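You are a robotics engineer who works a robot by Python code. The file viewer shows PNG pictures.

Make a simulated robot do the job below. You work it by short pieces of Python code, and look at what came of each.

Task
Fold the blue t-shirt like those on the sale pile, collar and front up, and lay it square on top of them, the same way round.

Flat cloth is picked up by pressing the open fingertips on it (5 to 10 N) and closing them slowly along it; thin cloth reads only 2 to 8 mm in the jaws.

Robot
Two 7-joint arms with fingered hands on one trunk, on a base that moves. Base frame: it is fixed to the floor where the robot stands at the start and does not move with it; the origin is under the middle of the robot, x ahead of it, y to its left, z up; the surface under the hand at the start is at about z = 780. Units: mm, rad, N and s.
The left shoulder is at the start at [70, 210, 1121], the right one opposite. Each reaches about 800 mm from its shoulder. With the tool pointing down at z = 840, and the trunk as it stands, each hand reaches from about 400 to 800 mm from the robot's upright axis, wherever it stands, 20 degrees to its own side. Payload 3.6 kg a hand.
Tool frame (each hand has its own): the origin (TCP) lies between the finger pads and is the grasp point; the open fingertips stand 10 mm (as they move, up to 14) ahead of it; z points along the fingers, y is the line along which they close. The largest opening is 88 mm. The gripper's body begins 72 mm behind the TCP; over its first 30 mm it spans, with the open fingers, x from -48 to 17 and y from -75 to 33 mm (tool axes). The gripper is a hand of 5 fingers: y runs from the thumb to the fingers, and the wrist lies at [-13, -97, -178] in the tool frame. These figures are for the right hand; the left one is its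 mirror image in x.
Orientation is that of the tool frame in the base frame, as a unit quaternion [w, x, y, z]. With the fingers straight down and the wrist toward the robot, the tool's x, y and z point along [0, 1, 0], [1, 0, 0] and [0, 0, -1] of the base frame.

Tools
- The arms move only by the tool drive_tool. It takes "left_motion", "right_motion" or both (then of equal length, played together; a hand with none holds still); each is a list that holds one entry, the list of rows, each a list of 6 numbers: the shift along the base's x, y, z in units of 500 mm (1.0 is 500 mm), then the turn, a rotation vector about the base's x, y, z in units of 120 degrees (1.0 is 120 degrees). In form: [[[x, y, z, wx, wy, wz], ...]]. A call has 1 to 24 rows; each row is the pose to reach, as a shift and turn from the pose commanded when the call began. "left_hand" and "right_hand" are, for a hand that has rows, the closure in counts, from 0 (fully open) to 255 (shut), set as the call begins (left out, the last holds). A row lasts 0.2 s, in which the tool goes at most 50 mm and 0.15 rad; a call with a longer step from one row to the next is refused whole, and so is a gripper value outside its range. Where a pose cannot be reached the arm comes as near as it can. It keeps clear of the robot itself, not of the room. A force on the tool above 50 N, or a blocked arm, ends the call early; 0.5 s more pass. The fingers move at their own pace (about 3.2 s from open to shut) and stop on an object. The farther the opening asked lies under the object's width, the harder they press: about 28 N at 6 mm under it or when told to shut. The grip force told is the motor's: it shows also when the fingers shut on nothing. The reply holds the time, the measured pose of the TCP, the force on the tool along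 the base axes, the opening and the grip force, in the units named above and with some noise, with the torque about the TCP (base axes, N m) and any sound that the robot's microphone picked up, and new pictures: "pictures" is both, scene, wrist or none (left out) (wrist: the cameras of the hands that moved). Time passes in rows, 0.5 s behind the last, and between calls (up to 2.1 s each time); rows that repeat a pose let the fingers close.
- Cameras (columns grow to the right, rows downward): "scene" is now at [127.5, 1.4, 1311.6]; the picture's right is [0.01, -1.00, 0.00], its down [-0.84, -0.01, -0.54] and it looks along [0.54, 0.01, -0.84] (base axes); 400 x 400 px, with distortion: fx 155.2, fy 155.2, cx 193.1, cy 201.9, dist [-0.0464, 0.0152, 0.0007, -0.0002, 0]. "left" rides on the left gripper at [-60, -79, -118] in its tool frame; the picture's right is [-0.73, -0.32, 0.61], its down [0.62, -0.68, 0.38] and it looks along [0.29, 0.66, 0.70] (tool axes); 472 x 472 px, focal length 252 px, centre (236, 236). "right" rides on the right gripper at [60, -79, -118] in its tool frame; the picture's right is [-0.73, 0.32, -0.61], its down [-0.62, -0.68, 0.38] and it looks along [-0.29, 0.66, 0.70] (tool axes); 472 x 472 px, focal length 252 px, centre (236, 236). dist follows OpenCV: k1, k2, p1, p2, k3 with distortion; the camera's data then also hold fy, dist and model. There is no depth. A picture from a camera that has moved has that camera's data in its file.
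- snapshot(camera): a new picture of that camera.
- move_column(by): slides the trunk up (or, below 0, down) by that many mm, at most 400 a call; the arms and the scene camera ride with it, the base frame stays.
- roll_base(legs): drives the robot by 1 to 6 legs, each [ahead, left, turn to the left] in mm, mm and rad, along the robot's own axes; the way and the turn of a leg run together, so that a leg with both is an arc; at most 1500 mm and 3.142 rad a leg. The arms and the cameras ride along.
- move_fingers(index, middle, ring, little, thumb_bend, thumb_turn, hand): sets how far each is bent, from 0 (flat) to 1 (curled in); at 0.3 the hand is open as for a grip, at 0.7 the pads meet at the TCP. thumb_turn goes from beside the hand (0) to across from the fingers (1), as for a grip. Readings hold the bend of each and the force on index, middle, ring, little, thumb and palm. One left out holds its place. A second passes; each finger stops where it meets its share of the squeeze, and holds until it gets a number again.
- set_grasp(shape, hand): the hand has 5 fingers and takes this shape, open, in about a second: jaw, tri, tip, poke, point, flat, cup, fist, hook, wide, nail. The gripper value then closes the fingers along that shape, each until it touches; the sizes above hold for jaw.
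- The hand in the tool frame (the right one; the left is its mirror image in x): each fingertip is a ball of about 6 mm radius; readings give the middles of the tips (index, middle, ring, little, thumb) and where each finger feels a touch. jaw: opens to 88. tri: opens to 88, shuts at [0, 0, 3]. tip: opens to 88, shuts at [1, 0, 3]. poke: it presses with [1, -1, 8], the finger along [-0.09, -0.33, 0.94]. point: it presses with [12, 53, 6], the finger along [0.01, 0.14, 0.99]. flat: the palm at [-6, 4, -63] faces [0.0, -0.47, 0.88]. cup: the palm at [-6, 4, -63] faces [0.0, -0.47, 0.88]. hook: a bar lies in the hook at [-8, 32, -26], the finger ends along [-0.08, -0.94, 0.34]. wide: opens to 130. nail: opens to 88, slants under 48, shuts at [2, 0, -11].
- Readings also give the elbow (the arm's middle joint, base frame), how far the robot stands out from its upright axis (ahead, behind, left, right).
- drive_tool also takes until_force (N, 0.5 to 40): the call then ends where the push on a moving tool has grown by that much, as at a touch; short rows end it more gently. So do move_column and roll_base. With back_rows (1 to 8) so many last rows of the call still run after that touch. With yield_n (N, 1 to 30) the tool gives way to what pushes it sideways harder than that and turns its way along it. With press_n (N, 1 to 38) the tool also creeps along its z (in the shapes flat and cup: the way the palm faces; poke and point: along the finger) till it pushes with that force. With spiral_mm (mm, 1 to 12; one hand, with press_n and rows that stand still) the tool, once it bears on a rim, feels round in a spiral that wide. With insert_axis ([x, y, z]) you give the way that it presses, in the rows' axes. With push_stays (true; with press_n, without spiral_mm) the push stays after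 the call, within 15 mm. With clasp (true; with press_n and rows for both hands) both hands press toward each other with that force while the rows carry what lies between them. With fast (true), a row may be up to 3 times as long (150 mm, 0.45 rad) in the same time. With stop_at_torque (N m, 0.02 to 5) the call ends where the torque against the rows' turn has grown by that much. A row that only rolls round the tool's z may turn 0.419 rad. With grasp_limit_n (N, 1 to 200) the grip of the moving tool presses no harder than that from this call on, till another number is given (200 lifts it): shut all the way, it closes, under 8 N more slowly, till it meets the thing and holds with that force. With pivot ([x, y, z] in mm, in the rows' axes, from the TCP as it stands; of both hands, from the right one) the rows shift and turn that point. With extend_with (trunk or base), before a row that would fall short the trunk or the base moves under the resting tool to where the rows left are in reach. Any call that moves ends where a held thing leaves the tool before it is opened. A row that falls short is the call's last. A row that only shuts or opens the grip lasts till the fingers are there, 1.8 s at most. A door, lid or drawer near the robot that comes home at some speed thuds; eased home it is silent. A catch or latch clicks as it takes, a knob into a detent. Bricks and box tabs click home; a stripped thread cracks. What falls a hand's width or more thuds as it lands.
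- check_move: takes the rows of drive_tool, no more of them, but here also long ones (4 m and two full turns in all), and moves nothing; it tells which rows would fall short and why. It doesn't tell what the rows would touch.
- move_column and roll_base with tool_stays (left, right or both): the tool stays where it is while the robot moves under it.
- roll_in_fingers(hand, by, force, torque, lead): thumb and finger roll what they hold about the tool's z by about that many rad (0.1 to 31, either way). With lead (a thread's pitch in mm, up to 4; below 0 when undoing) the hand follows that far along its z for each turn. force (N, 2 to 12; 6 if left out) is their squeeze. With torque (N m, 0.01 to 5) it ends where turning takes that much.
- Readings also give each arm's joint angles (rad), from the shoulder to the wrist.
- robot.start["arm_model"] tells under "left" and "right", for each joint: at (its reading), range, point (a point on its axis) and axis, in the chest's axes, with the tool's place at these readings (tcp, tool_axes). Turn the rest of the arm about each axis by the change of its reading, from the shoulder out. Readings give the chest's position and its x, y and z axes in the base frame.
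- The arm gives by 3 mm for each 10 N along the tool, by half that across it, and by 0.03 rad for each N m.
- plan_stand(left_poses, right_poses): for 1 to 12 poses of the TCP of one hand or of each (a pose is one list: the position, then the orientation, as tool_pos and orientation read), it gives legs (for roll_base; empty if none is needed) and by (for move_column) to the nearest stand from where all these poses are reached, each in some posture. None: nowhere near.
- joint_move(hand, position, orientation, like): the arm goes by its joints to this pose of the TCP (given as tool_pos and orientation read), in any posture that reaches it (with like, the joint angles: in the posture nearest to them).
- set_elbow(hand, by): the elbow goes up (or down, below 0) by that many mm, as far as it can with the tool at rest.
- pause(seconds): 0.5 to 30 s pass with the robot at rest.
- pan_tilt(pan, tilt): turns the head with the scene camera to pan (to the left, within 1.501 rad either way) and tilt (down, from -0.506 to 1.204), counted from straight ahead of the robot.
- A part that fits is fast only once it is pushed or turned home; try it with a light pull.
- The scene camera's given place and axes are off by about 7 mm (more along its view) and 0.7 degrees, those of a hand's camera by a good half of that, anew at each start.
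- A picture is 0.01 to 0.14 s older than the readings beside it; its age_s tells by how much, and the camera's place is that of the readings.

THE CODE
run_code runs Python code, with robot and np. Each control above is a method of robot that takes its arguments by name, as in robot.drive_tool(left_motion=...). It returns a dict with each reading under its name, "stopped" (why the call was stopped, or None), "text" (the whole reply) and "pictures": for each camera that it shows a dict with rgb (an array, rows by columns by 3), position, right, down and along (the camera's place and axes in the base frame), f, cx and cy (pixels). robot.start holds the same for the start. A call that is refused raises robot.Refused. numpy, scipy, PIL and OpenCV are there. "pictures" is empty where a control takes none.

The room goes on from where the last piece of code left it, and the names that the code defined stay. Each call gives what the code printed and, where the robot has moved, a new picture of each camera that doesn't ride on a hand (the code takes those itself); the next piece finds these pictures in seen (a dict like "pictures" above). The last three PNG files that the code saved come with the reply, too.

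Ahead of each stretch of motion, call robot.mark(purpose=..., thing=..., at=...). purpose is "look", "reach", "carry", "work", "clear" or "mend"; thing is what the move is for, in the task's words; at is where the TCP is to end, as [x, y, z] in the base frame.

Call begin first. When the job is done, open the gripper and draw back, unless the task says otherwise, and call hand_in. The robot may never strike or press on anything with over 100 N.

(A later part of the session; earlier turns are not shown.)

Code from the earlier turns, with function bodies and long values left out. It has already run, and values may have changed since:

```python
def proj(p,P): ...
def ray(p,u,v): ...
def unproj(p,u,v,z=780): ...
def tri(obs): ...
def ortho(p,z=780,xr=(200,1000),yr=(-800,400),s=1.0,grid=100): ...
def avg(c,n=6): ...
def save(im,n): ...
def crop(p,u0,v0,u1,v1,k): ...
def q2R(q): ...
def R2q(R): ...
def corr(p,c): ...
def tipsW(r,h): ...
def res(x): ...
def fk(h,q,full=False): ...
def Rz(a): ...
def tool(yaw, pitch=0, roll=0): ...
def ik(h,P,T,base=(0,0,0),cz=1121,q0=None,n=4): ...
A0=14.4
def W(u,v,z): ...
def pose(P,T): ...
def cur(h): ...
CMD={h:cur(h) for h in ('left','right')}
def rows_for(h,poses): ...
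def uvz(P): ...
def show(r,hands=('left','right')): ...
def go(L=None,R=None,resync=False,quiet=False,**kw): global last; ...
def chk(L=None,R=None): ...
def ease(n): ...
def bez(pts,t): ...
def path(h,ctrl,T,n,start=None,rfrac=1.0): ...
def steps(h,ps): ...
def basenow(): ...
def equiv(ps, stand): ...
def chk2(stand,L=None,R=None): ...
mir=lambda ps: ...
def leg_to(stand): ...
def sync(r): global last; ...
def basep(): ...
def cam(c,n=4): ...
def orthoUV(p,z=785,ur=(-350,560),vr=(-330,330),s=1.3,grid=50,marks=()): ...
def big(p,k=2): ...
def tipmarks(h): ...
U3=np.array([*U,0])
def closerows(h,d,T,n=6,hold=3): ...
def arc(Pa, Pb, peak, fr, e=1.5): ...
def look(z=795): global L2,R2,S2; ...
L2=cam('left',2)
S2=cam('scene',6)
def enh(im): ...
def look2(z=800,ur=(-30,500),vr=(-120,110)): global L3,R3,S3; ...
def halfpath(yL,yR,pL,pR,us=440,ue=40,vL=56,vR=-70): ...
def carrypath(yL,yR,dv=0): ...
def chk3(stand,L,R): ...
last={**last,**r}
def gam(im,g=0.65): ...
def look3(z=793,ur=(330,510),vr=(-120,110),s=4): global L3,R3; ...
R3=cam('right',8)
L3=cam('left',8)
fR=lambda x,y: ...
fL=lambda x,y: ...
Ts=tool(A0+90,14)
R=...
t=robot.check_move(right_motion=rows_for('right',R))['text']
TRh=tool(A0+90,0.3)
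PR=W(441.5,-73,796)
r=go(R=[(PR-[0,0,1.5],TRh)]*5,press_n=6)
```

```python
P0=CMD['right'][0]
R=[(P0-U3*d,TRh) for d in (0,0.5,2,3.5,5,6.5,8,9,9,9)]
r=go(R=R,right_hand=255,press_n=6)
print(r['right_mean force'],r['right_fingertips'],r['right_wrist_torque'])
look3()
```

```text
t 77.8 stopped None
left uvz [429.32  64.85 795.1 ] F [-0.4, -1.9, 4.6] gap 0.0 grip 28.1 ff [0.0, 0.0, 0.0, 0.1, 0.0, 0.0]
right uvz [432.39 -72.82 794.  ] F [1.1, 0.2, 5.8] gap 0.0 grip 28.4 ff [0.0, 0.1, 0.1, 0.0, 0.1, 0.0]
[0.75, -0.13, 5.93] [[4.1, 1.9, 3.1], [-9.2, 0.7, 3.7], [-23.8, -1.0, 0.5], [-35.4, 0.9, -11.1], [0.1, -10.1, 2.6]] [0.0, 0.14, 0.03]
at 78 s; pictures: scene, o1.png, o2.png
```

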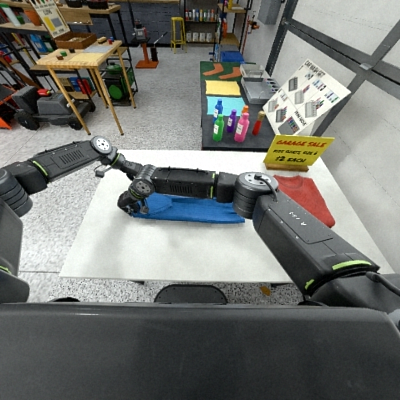

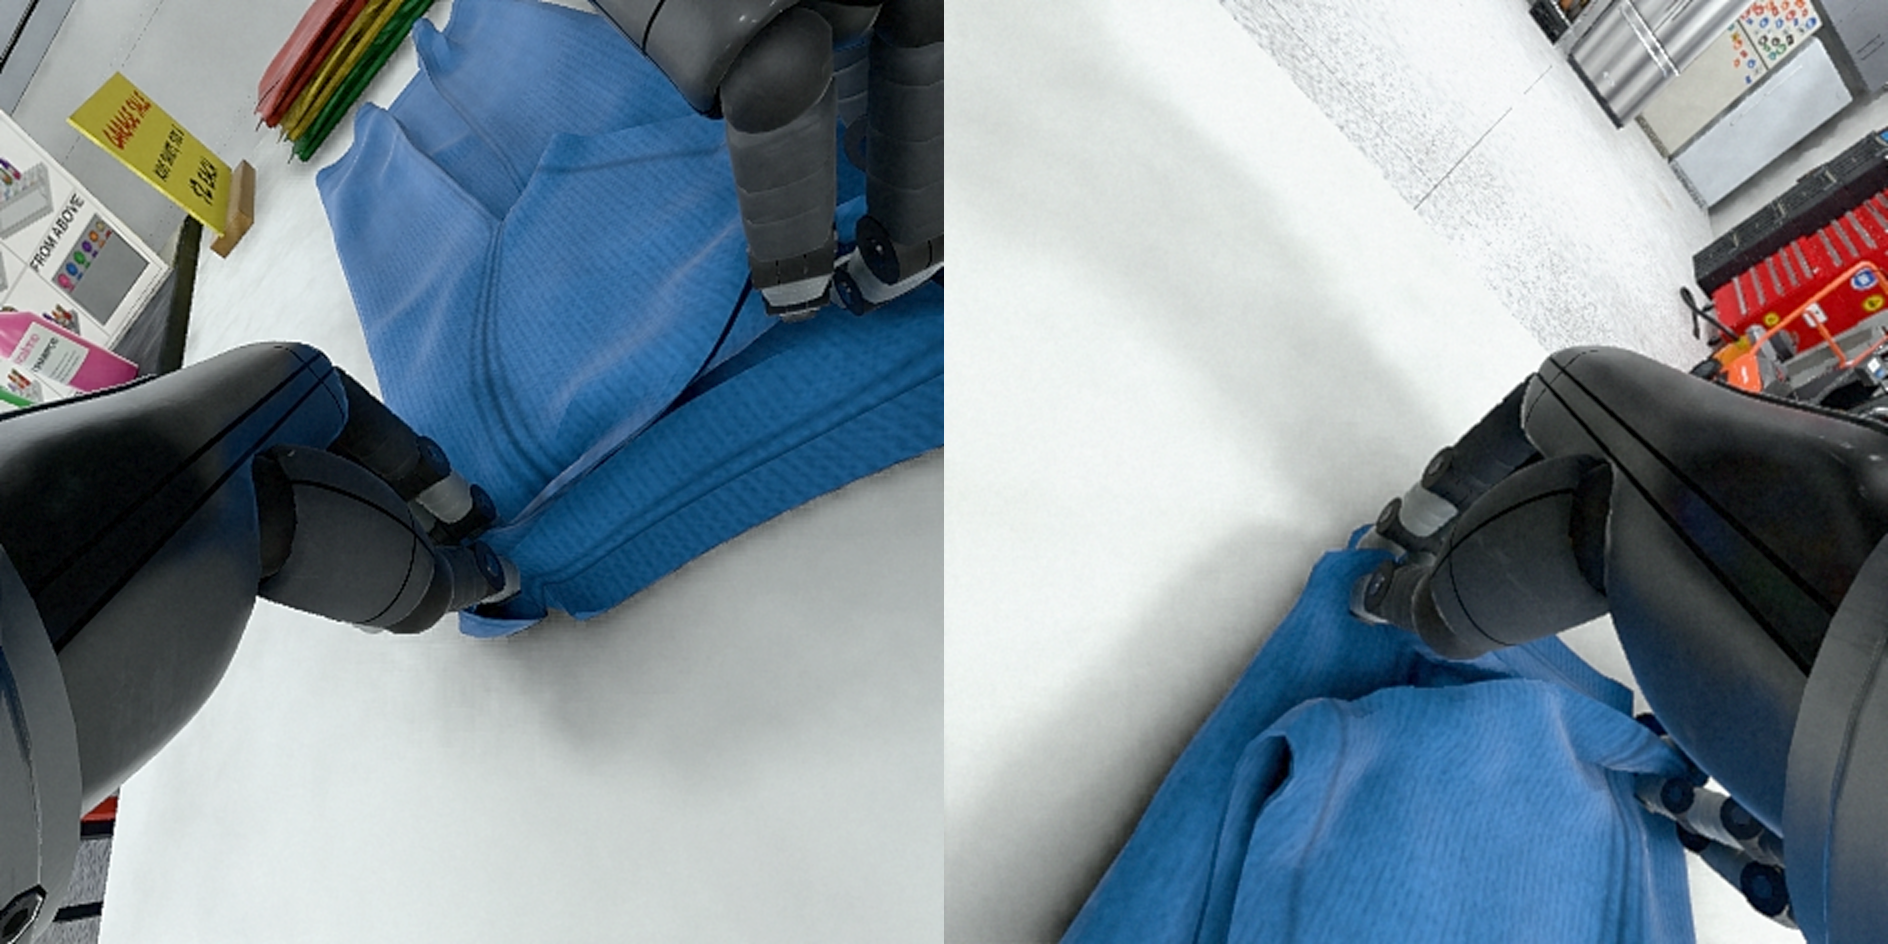

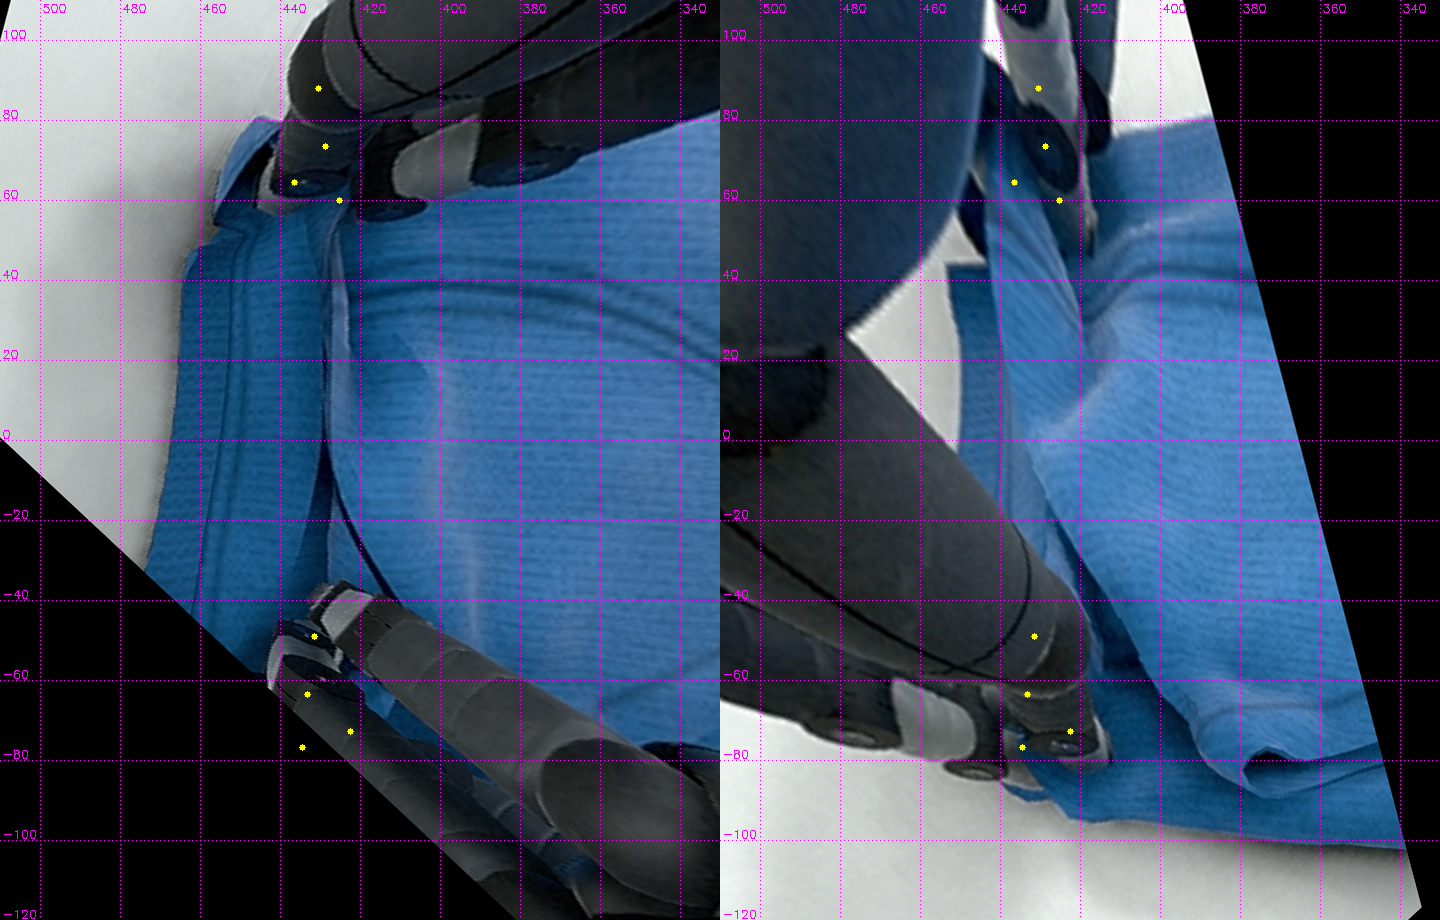

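```python
robot.mark(purpose='work',thing='blue t-shirt: fold the shoulders over onto the hem',at=[float(a) for a in W(34,65,822)])
uz=[(430,798),(429,810),(425,828),(418,850),(408,873),(395,895),(379,916),(361,935),(341,951),(321,963),(302,970)]
k=np.linspace(0,1,len(uz))
L=[(W(u,65,z),tool(A0-90,1.3-31*q)) for (u,z),q in zip(uz,k)]; R=[(W(u+2,-73,z),tool(A0+90,0.3+28*q)) for (u,z),q in zip(uz,k)]
t=robot.check_move(left_motion=rows_for('left',L),right_motion=rows_for('right',R))['text']; print(t.split('\n')[0][:300],steps('left',L),steps('right',R))
if 'every row' in t:
    r=go(L,R); look(792)
```

```text
every row is in reach (np.float64(26.40075756488817), np.float64(0.05410520681182426)) (np.float64(26.40075756488818), np.float64(0.04886921905584131))
t 81.5 stopped None
left uvz [301.86  65.44 969.2 ] F [-1.5, -1.4, -0.2] gap 0.0 grip 28.0 ff [0.1, 0.0, 0.0, 0.1, 0.0, 0.0]
right uvz [303.36 -72.53 970.2 ] F [2.1, -1.1, 1.1] gap 0.0 grip 27.7 ff [0.1, 0.0, 0.0, 0.0, 0.1, 0.0]
at 83 s; pictures: scene, o1.png, o2.png
```

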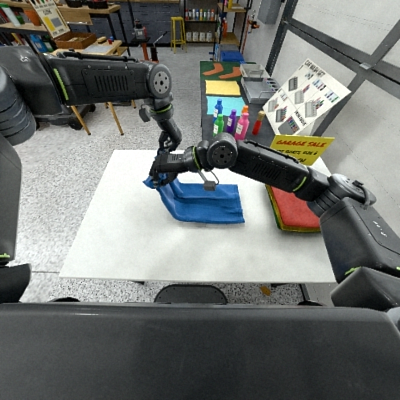

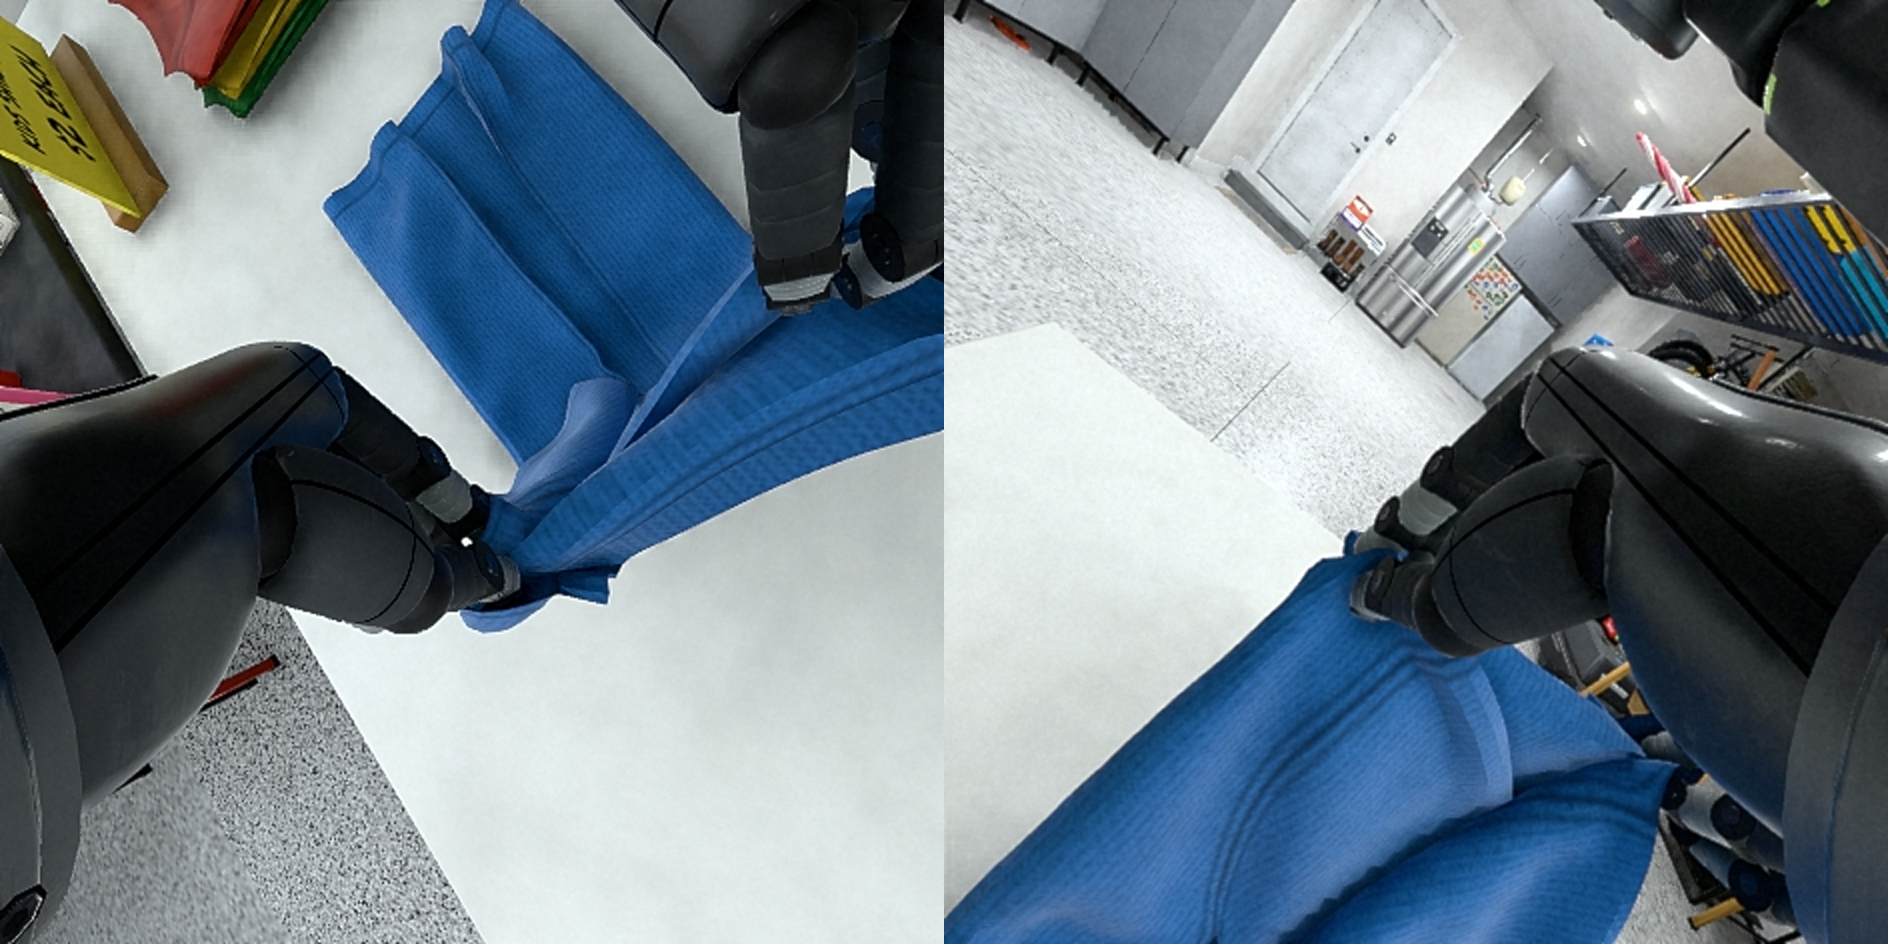

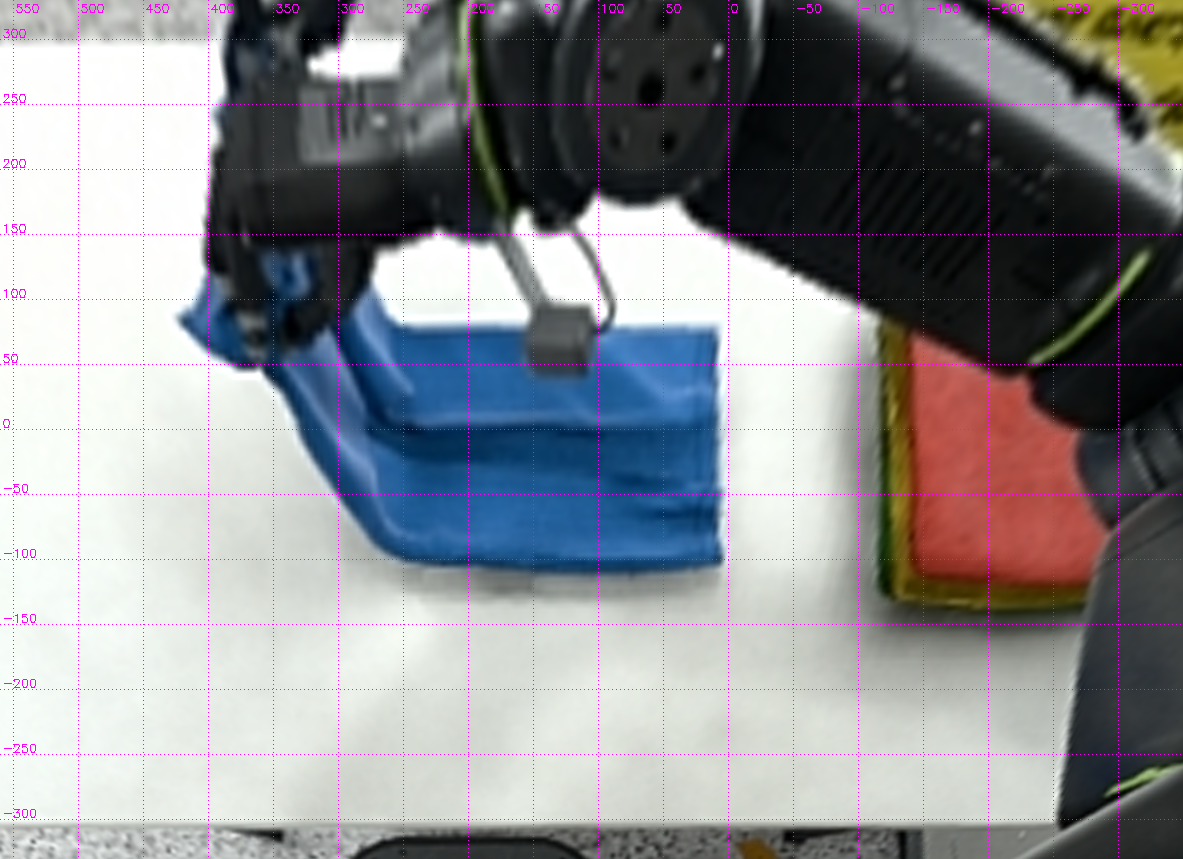

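```python
lg=leg_to((72,-490,A0)); print(lg)
r=robot.roll_base(legs=[lg]); sync(r); show(r); basep(); look(792)
save(np.hstack([orthoUV(L2,z=z,ur=(-330,150),vr=(-180,240),s=1.8,grid=50) for z in (792,840)]),'o3.png')
```

```text
[-0.31217464030526776, -130.07763614793885, -0.0036725877128165347]
t 84.8 stopped None
left uvz [168.7   66.11 969.1 ] F [-0.7, -0.7, -0.8] gap 0.0 grip 28.5 ff [0.0, 0.1, 0.0, 0.0, 0.0, 0.0]
right uvz [170.98 -71.66 969.8 ] F [1.3, -0.7, 1.1] gap 0.0 grip 28.1 ff [0.0, 0.0, 0.0, 0.0, 0.1, 0.0]
base uv [  68.14 -492.62] heading 14.32394487827058 chest [172.0, -275.5, 1121.5]
at 87 s; pictures: scene, o1.png, o2.png, o3.png
```

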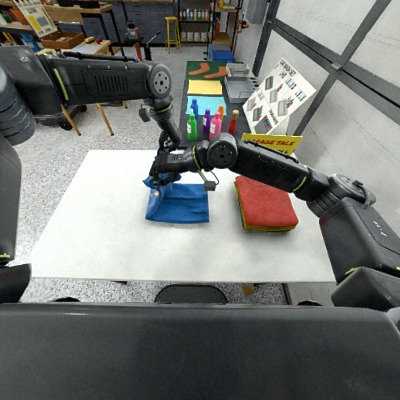

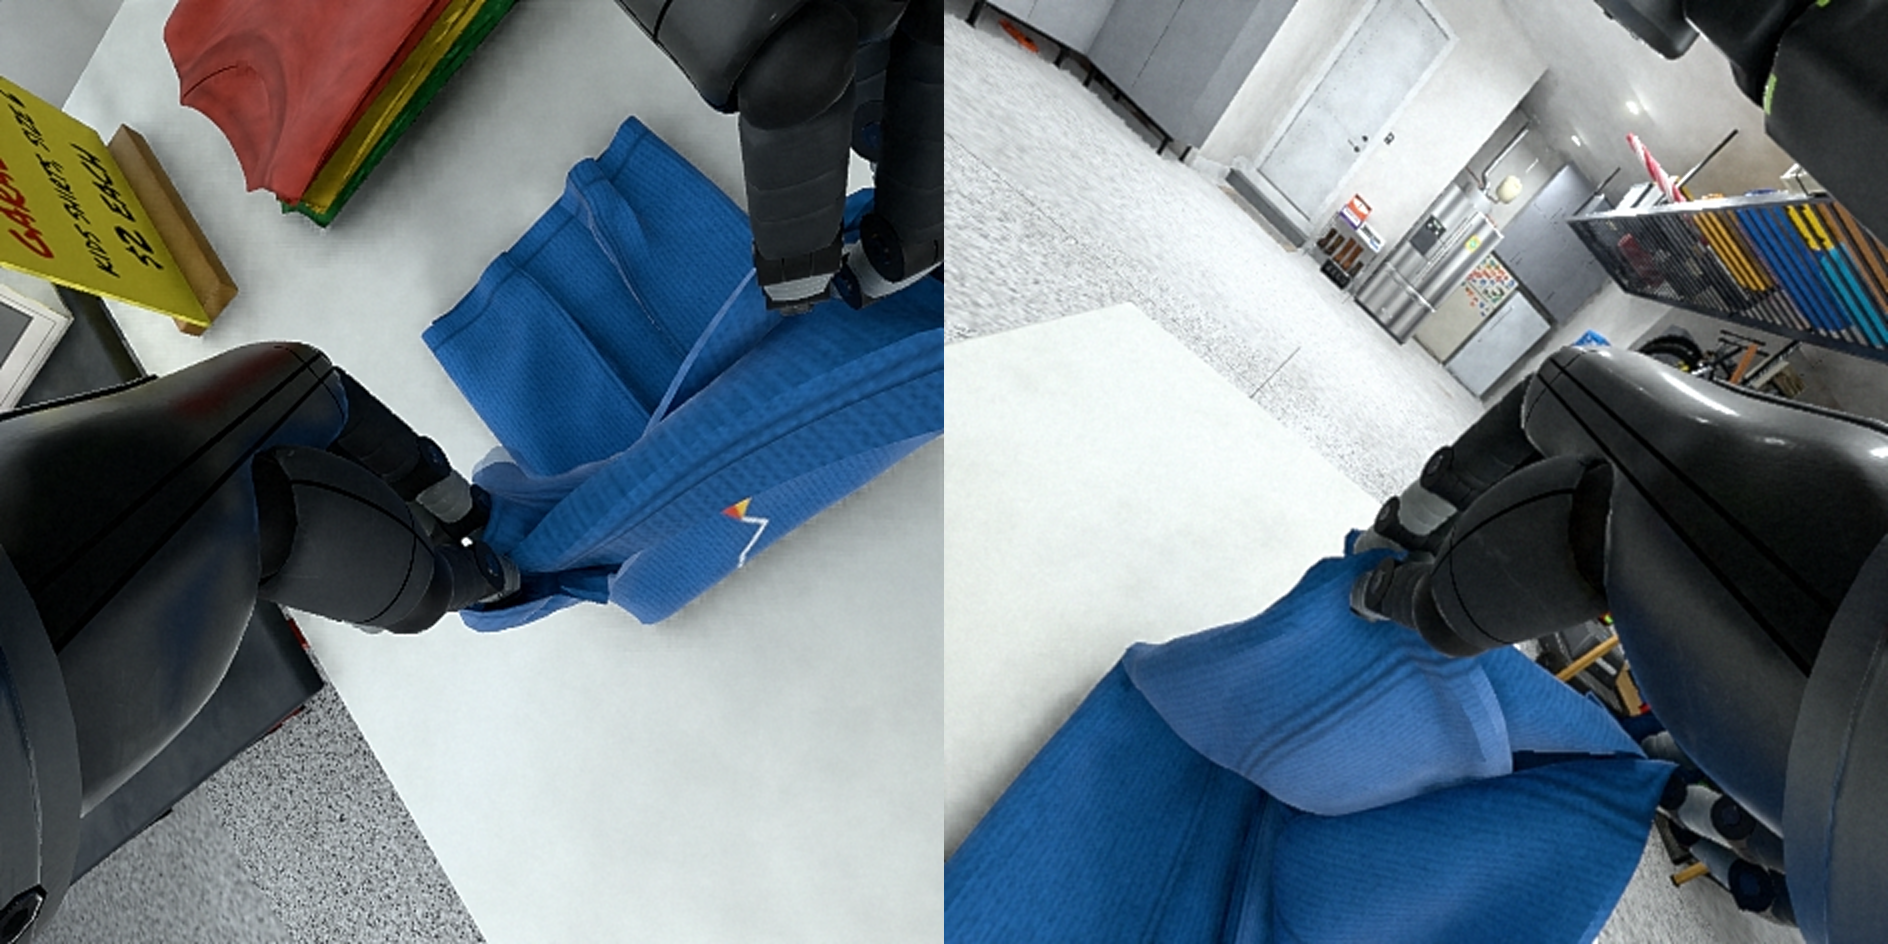

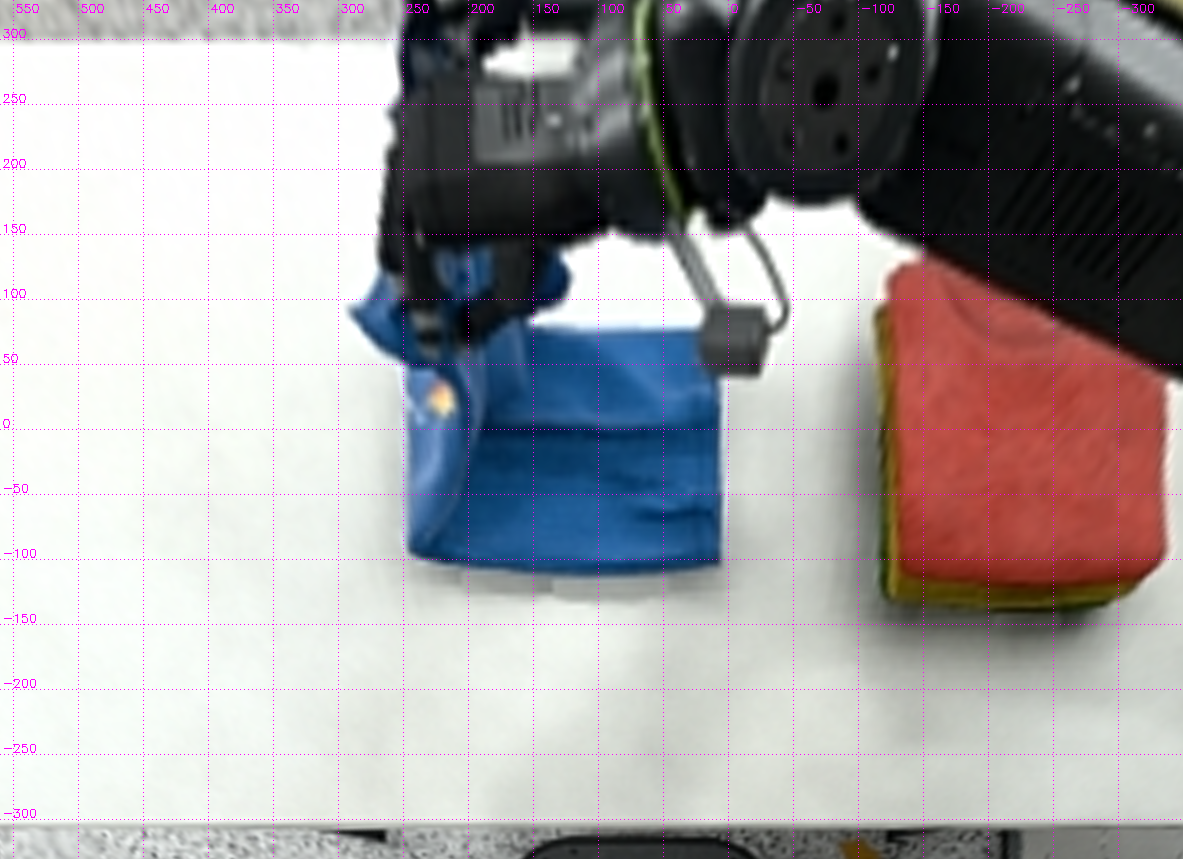

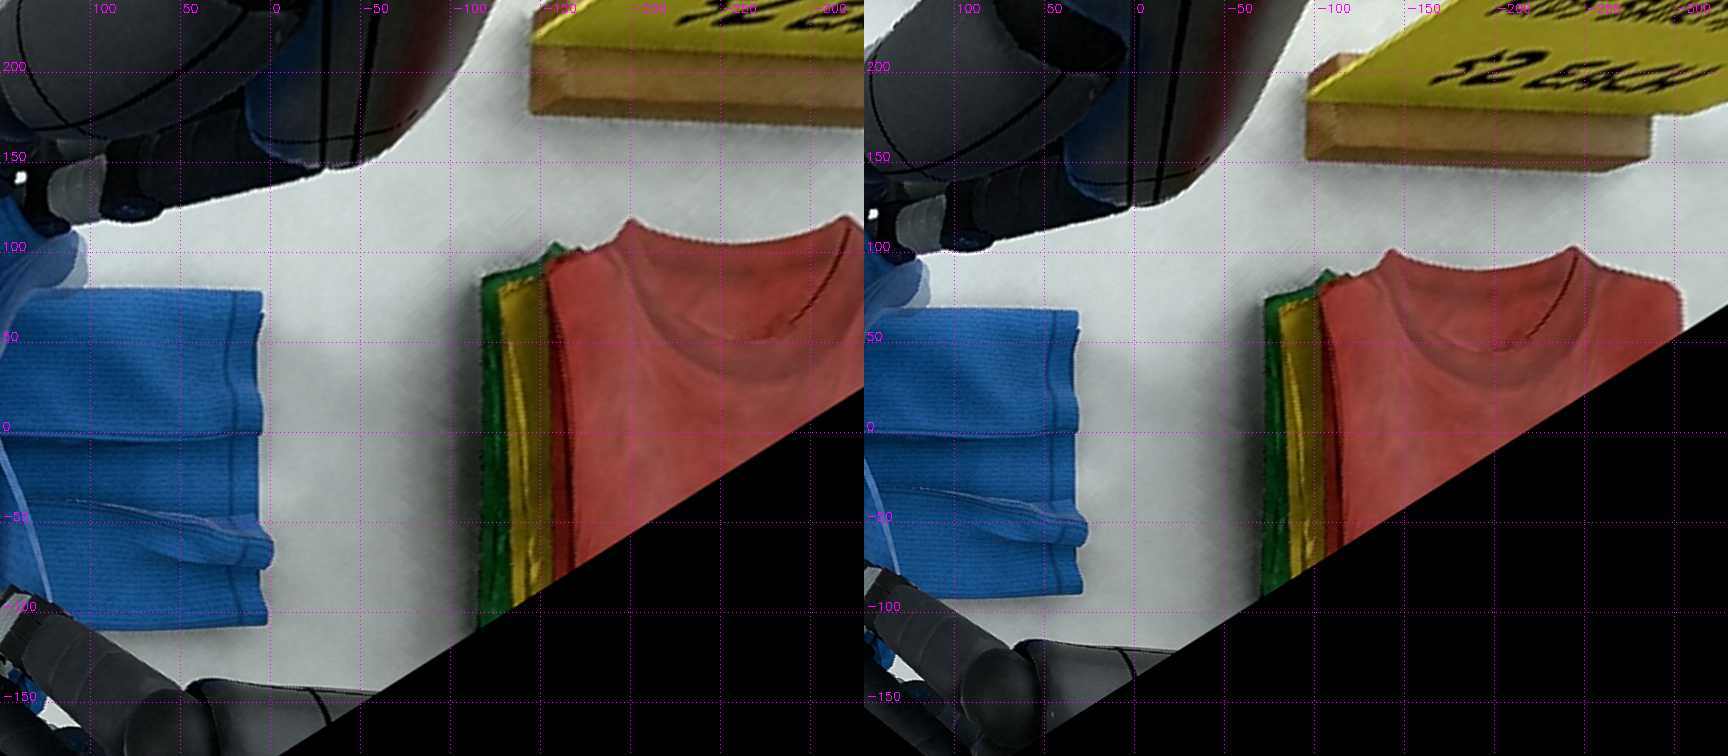

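```python
uz=[(160,964),(144,953),(125,938),(105,919),(87,898),(72,877),(59,857),(50,841),(45,830),(42,824)]
k=np.linspace(0.1,1,len(uz))
for pL in (-55,-50,-45,-40,-30):
    L=[(W(u,66-9*min(1,1.4*q),z),tool(A0-90,-30+(pL+30)*q)) for (u,z),q in zip(uz,k)]; R=[(W(u+2+2*q,-72-9*min(1,1.4*q),z),tool(A0+90,28.3+5*q)) for (u,z),q in zip(uz,k)]
    t=robot.check_move(left_motion=rows_for('left',L),right_motion=rows_for('right',R))['text']; print(pL,t.split('\n')[0][:200],steps('left',L),steps('right',R))
    if 'every row' in t: break
Lpile,Spile=L2,S2
if 'every row' in t:
    r=go(L,R); look(805); print(r['right_elbow'],r['left_elbow'])
```

```text
-55 left hand would fall short: row 10 (row 10: joint 2, 6 at its end (1 is at the shoulder); short by 5.0 mm and 0.035 rad; no clear posture reaches the last pose from here; it does with the base 0.0 mm  (np.float64(27.687318396695606), np.float64(0.052959724576253524)) (np.float64(27.557713983565474), np.float64(0.016241561401570882))
-50 every row is in reach (np.float64(27.687318396695606), np.float64(0.04433572811132403)) (np.float64(27.557713983565474), np.float64(0.016241561401570882))
t 90.2 stopped None
left uvz [ 41.85  56.32 823.8 ] F [-1.4, -0.7, -1.2] gap 0.0 grip 28.4 ff [0.0, 0.0, 0.0, 0.0, 0.1, 0.0]
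right uvz [ 45.72 -81.25 824.4 ] F [2.0, -0.3, 1.8] gap 0.0 grip 27.7 ff [0.0, 0.1, 0.0, 0.0, 0.0, 0.1]
[489.0, -625.0, 953.0] [488.0, -101.0, 1099.0]
at 93 s; pictures: scene, o1.png, o2.png
```

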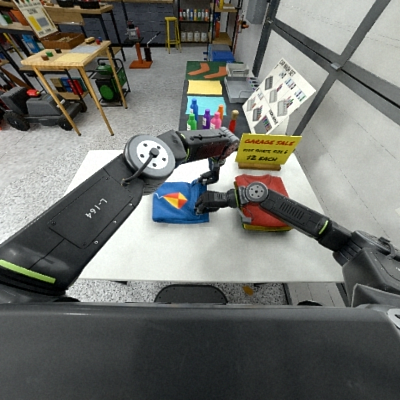

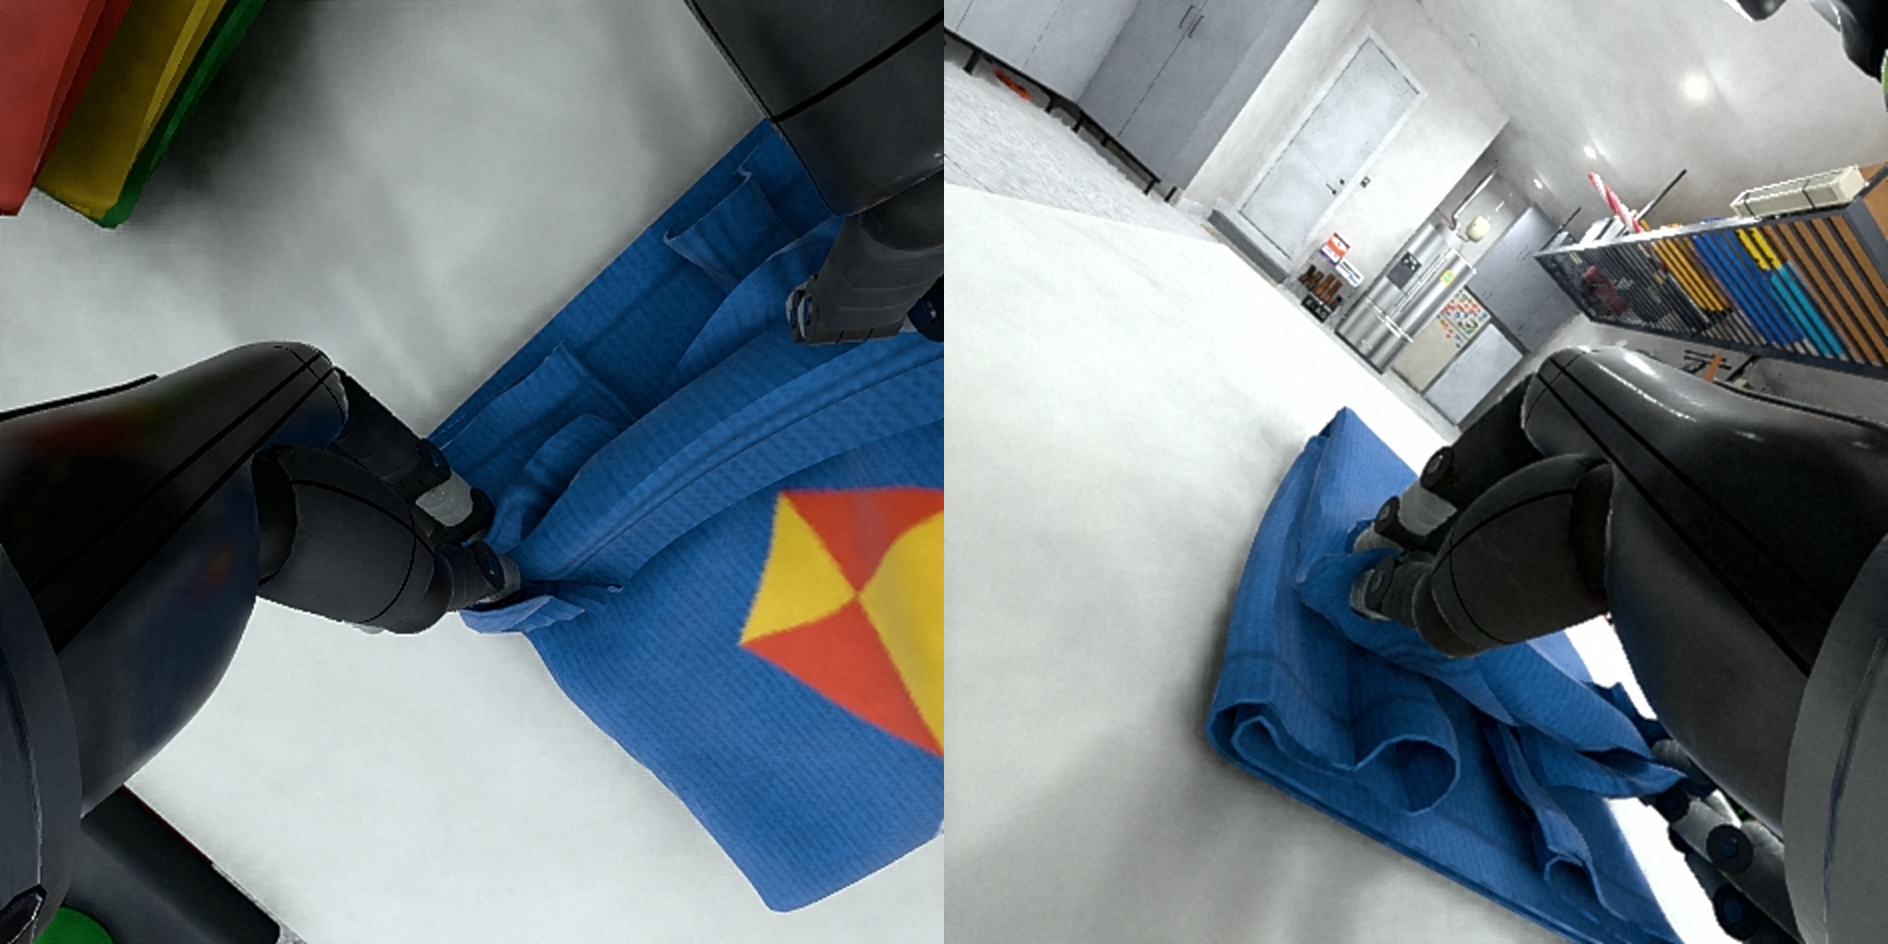

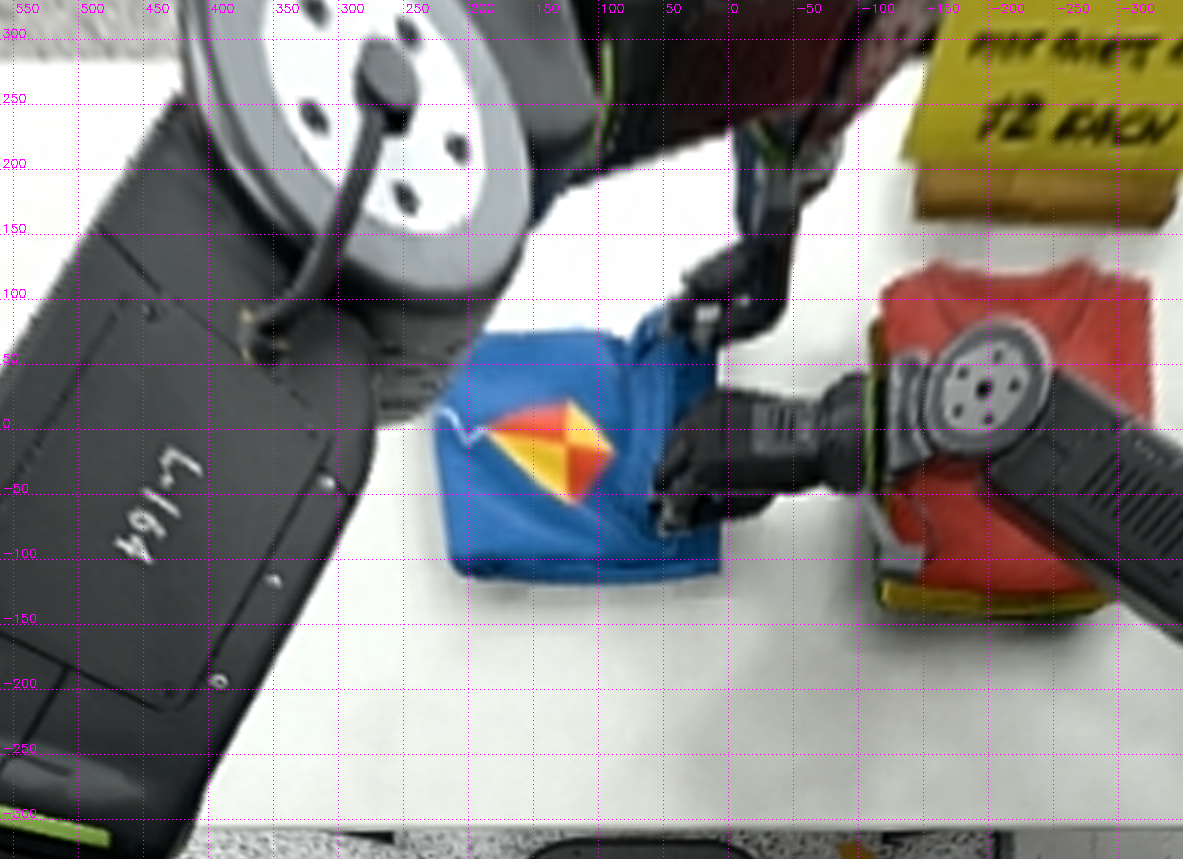

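```python
robot.mark(purpose='clear',thing='blue t-shirt: let go of the shoulders',at=[float(a) for a in W(20,57,822)])
L=[(W(u,57,z),tool(A0-90,p)) for u,z,p in ((42,824,-50),(42,824,-47),(41,824,-42),(38,824,-36),(33,823,-30),(27,822,-24),(20,821,-18))]
R=[(W(u,-81,z),tool(A0+90,p)) for u,z,p in ((46,824,33),(46,824,31),(45,824,28),(42,824,24),(37,823,19),(31,822,14),(24,821,9))]
r=go(L,R,left_hand=163,right_hand=163); look(805)
```

```text
t 95.0 stopped None
left uvz [ 20.58  56.32 821.7 ] F [-0.4, -0.7, -0.2] gap 33.0 grip 0.1 ff [0.1, 0.1, 0.1, 0.0, 0.0, 0.0]
right uvz [ 23.21 -80.43 821.6 ] F [1.0, -0.8, 1.3] gap 33.3 grip 0.0 ff [0.1, 0.1, 0.1, 0.0, 0.0, 0.0]
at 95 s; pictures: scene, o1.png, o2.png
```

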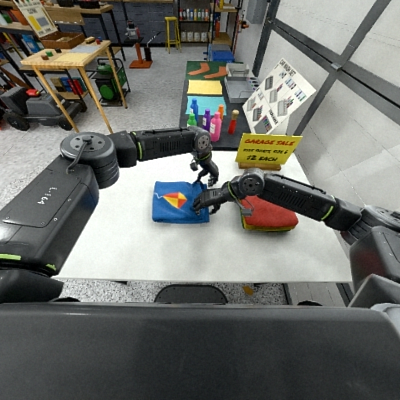

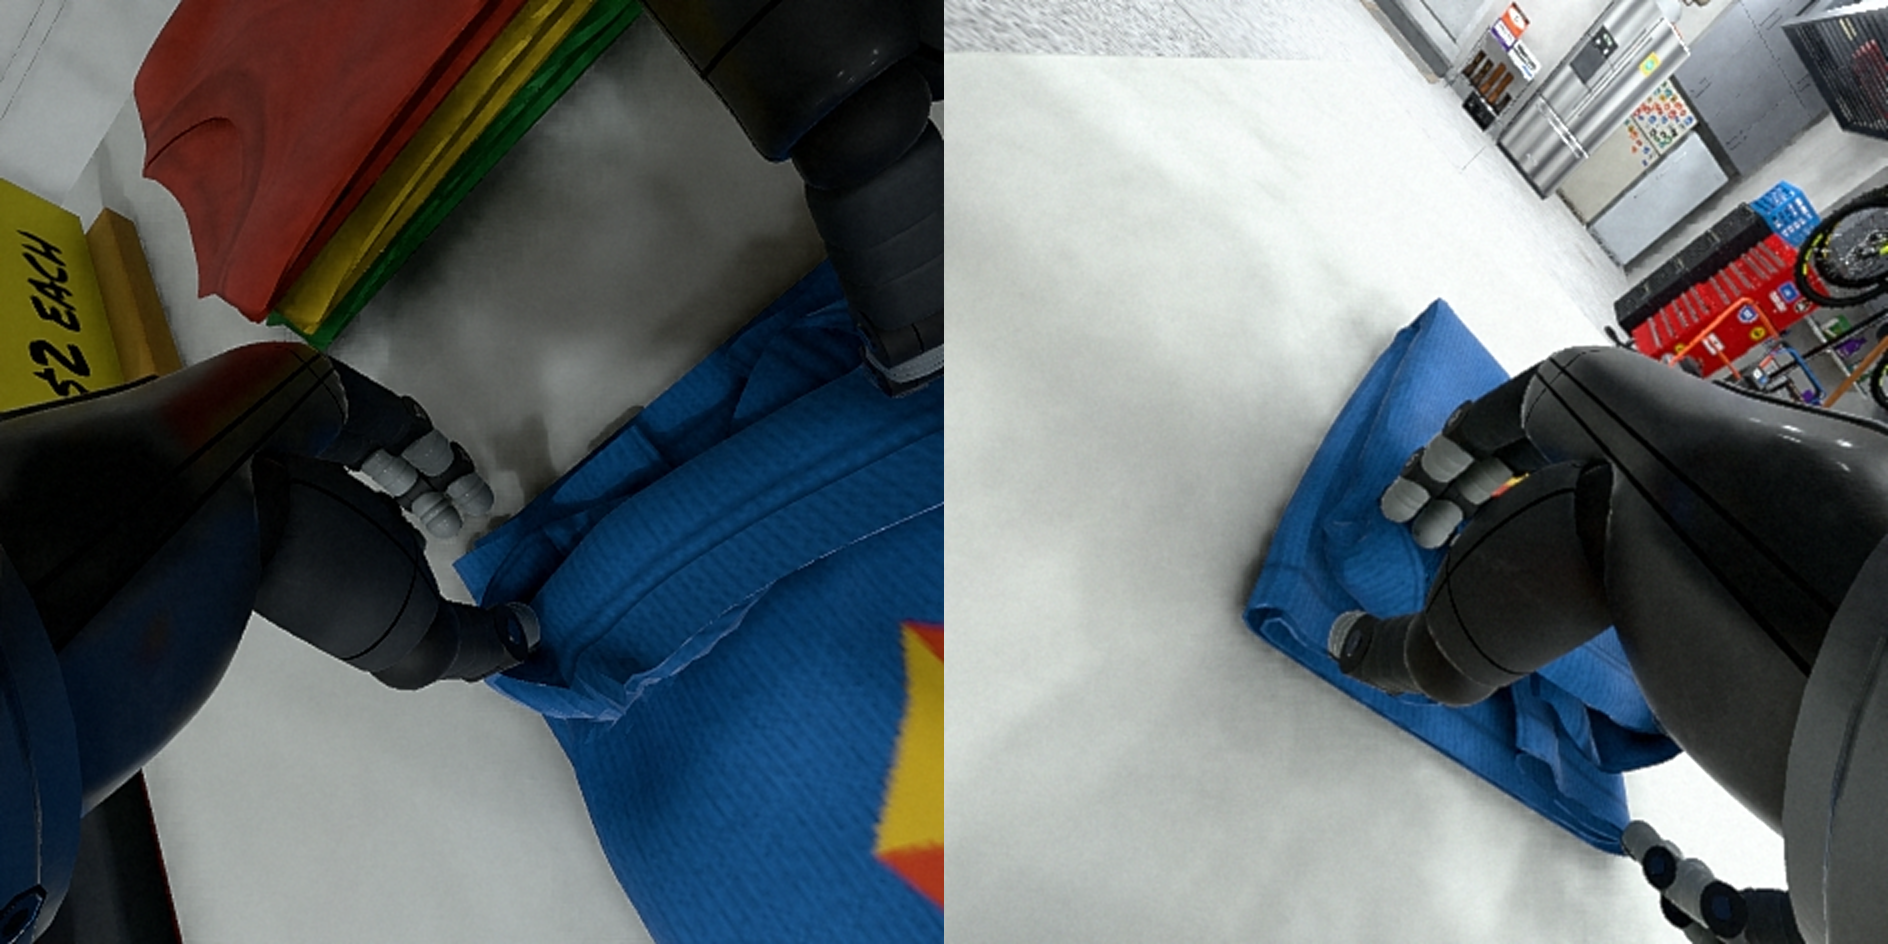

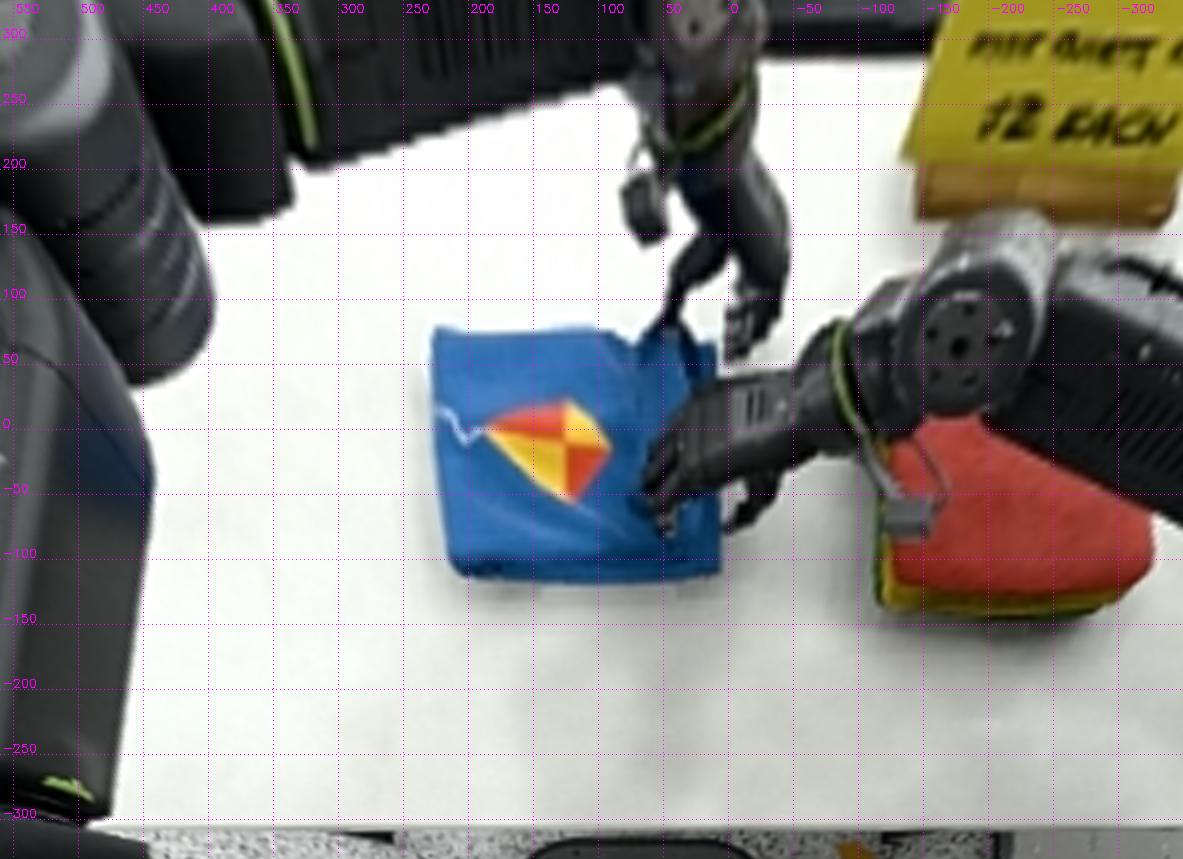

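```python
R3=cam('right',6); L3=cam('left',6); S3=cam('scene',16)
save(gam(crop(L3,200,120,472,472,4),0.55),'o1.png'); save(gam(crop(R3,130,130,400,450,4),0.7),'o2.png')
save(np.hstack([gam(orthoUV(p,z=812,ur=(-20,240),vr=(-130,110),s=3,grid=20),0.6) for p in (S3,L3)]),'o3.png')
print(uvz(L3['position']),uvz(R3['position']),uvz(S3['position']))
print([uvz(t) for t in tipsW(last,'left')],[uvz(t) for t in tipsW(last,'right')])
```

```text
[ 60.97  -1.96 957.54] [ -71.33 -138.25  926.05] [  65.92 -356.35 1315.28]
[array([  0.29,  51.08, 811.65]), array([  0.25,  65.58, 811.87]), array([ -0.94,  79.58, 814.66]), array([ -5.4 ,  92.17, 824.47]), array([ 43.02,  56.87, 826.77])] [array([ 45.06, -85.37, 821.67]), array([ 45.01, -71.07, 822.17]), array([ 45.26, -58.27, 825.14]), array([ 44.92, -45.47, 835.62]), array([  0.77, -80.49, 816.27])]
at 95 s; pictures: o1.png, o2.png, o3.png
```

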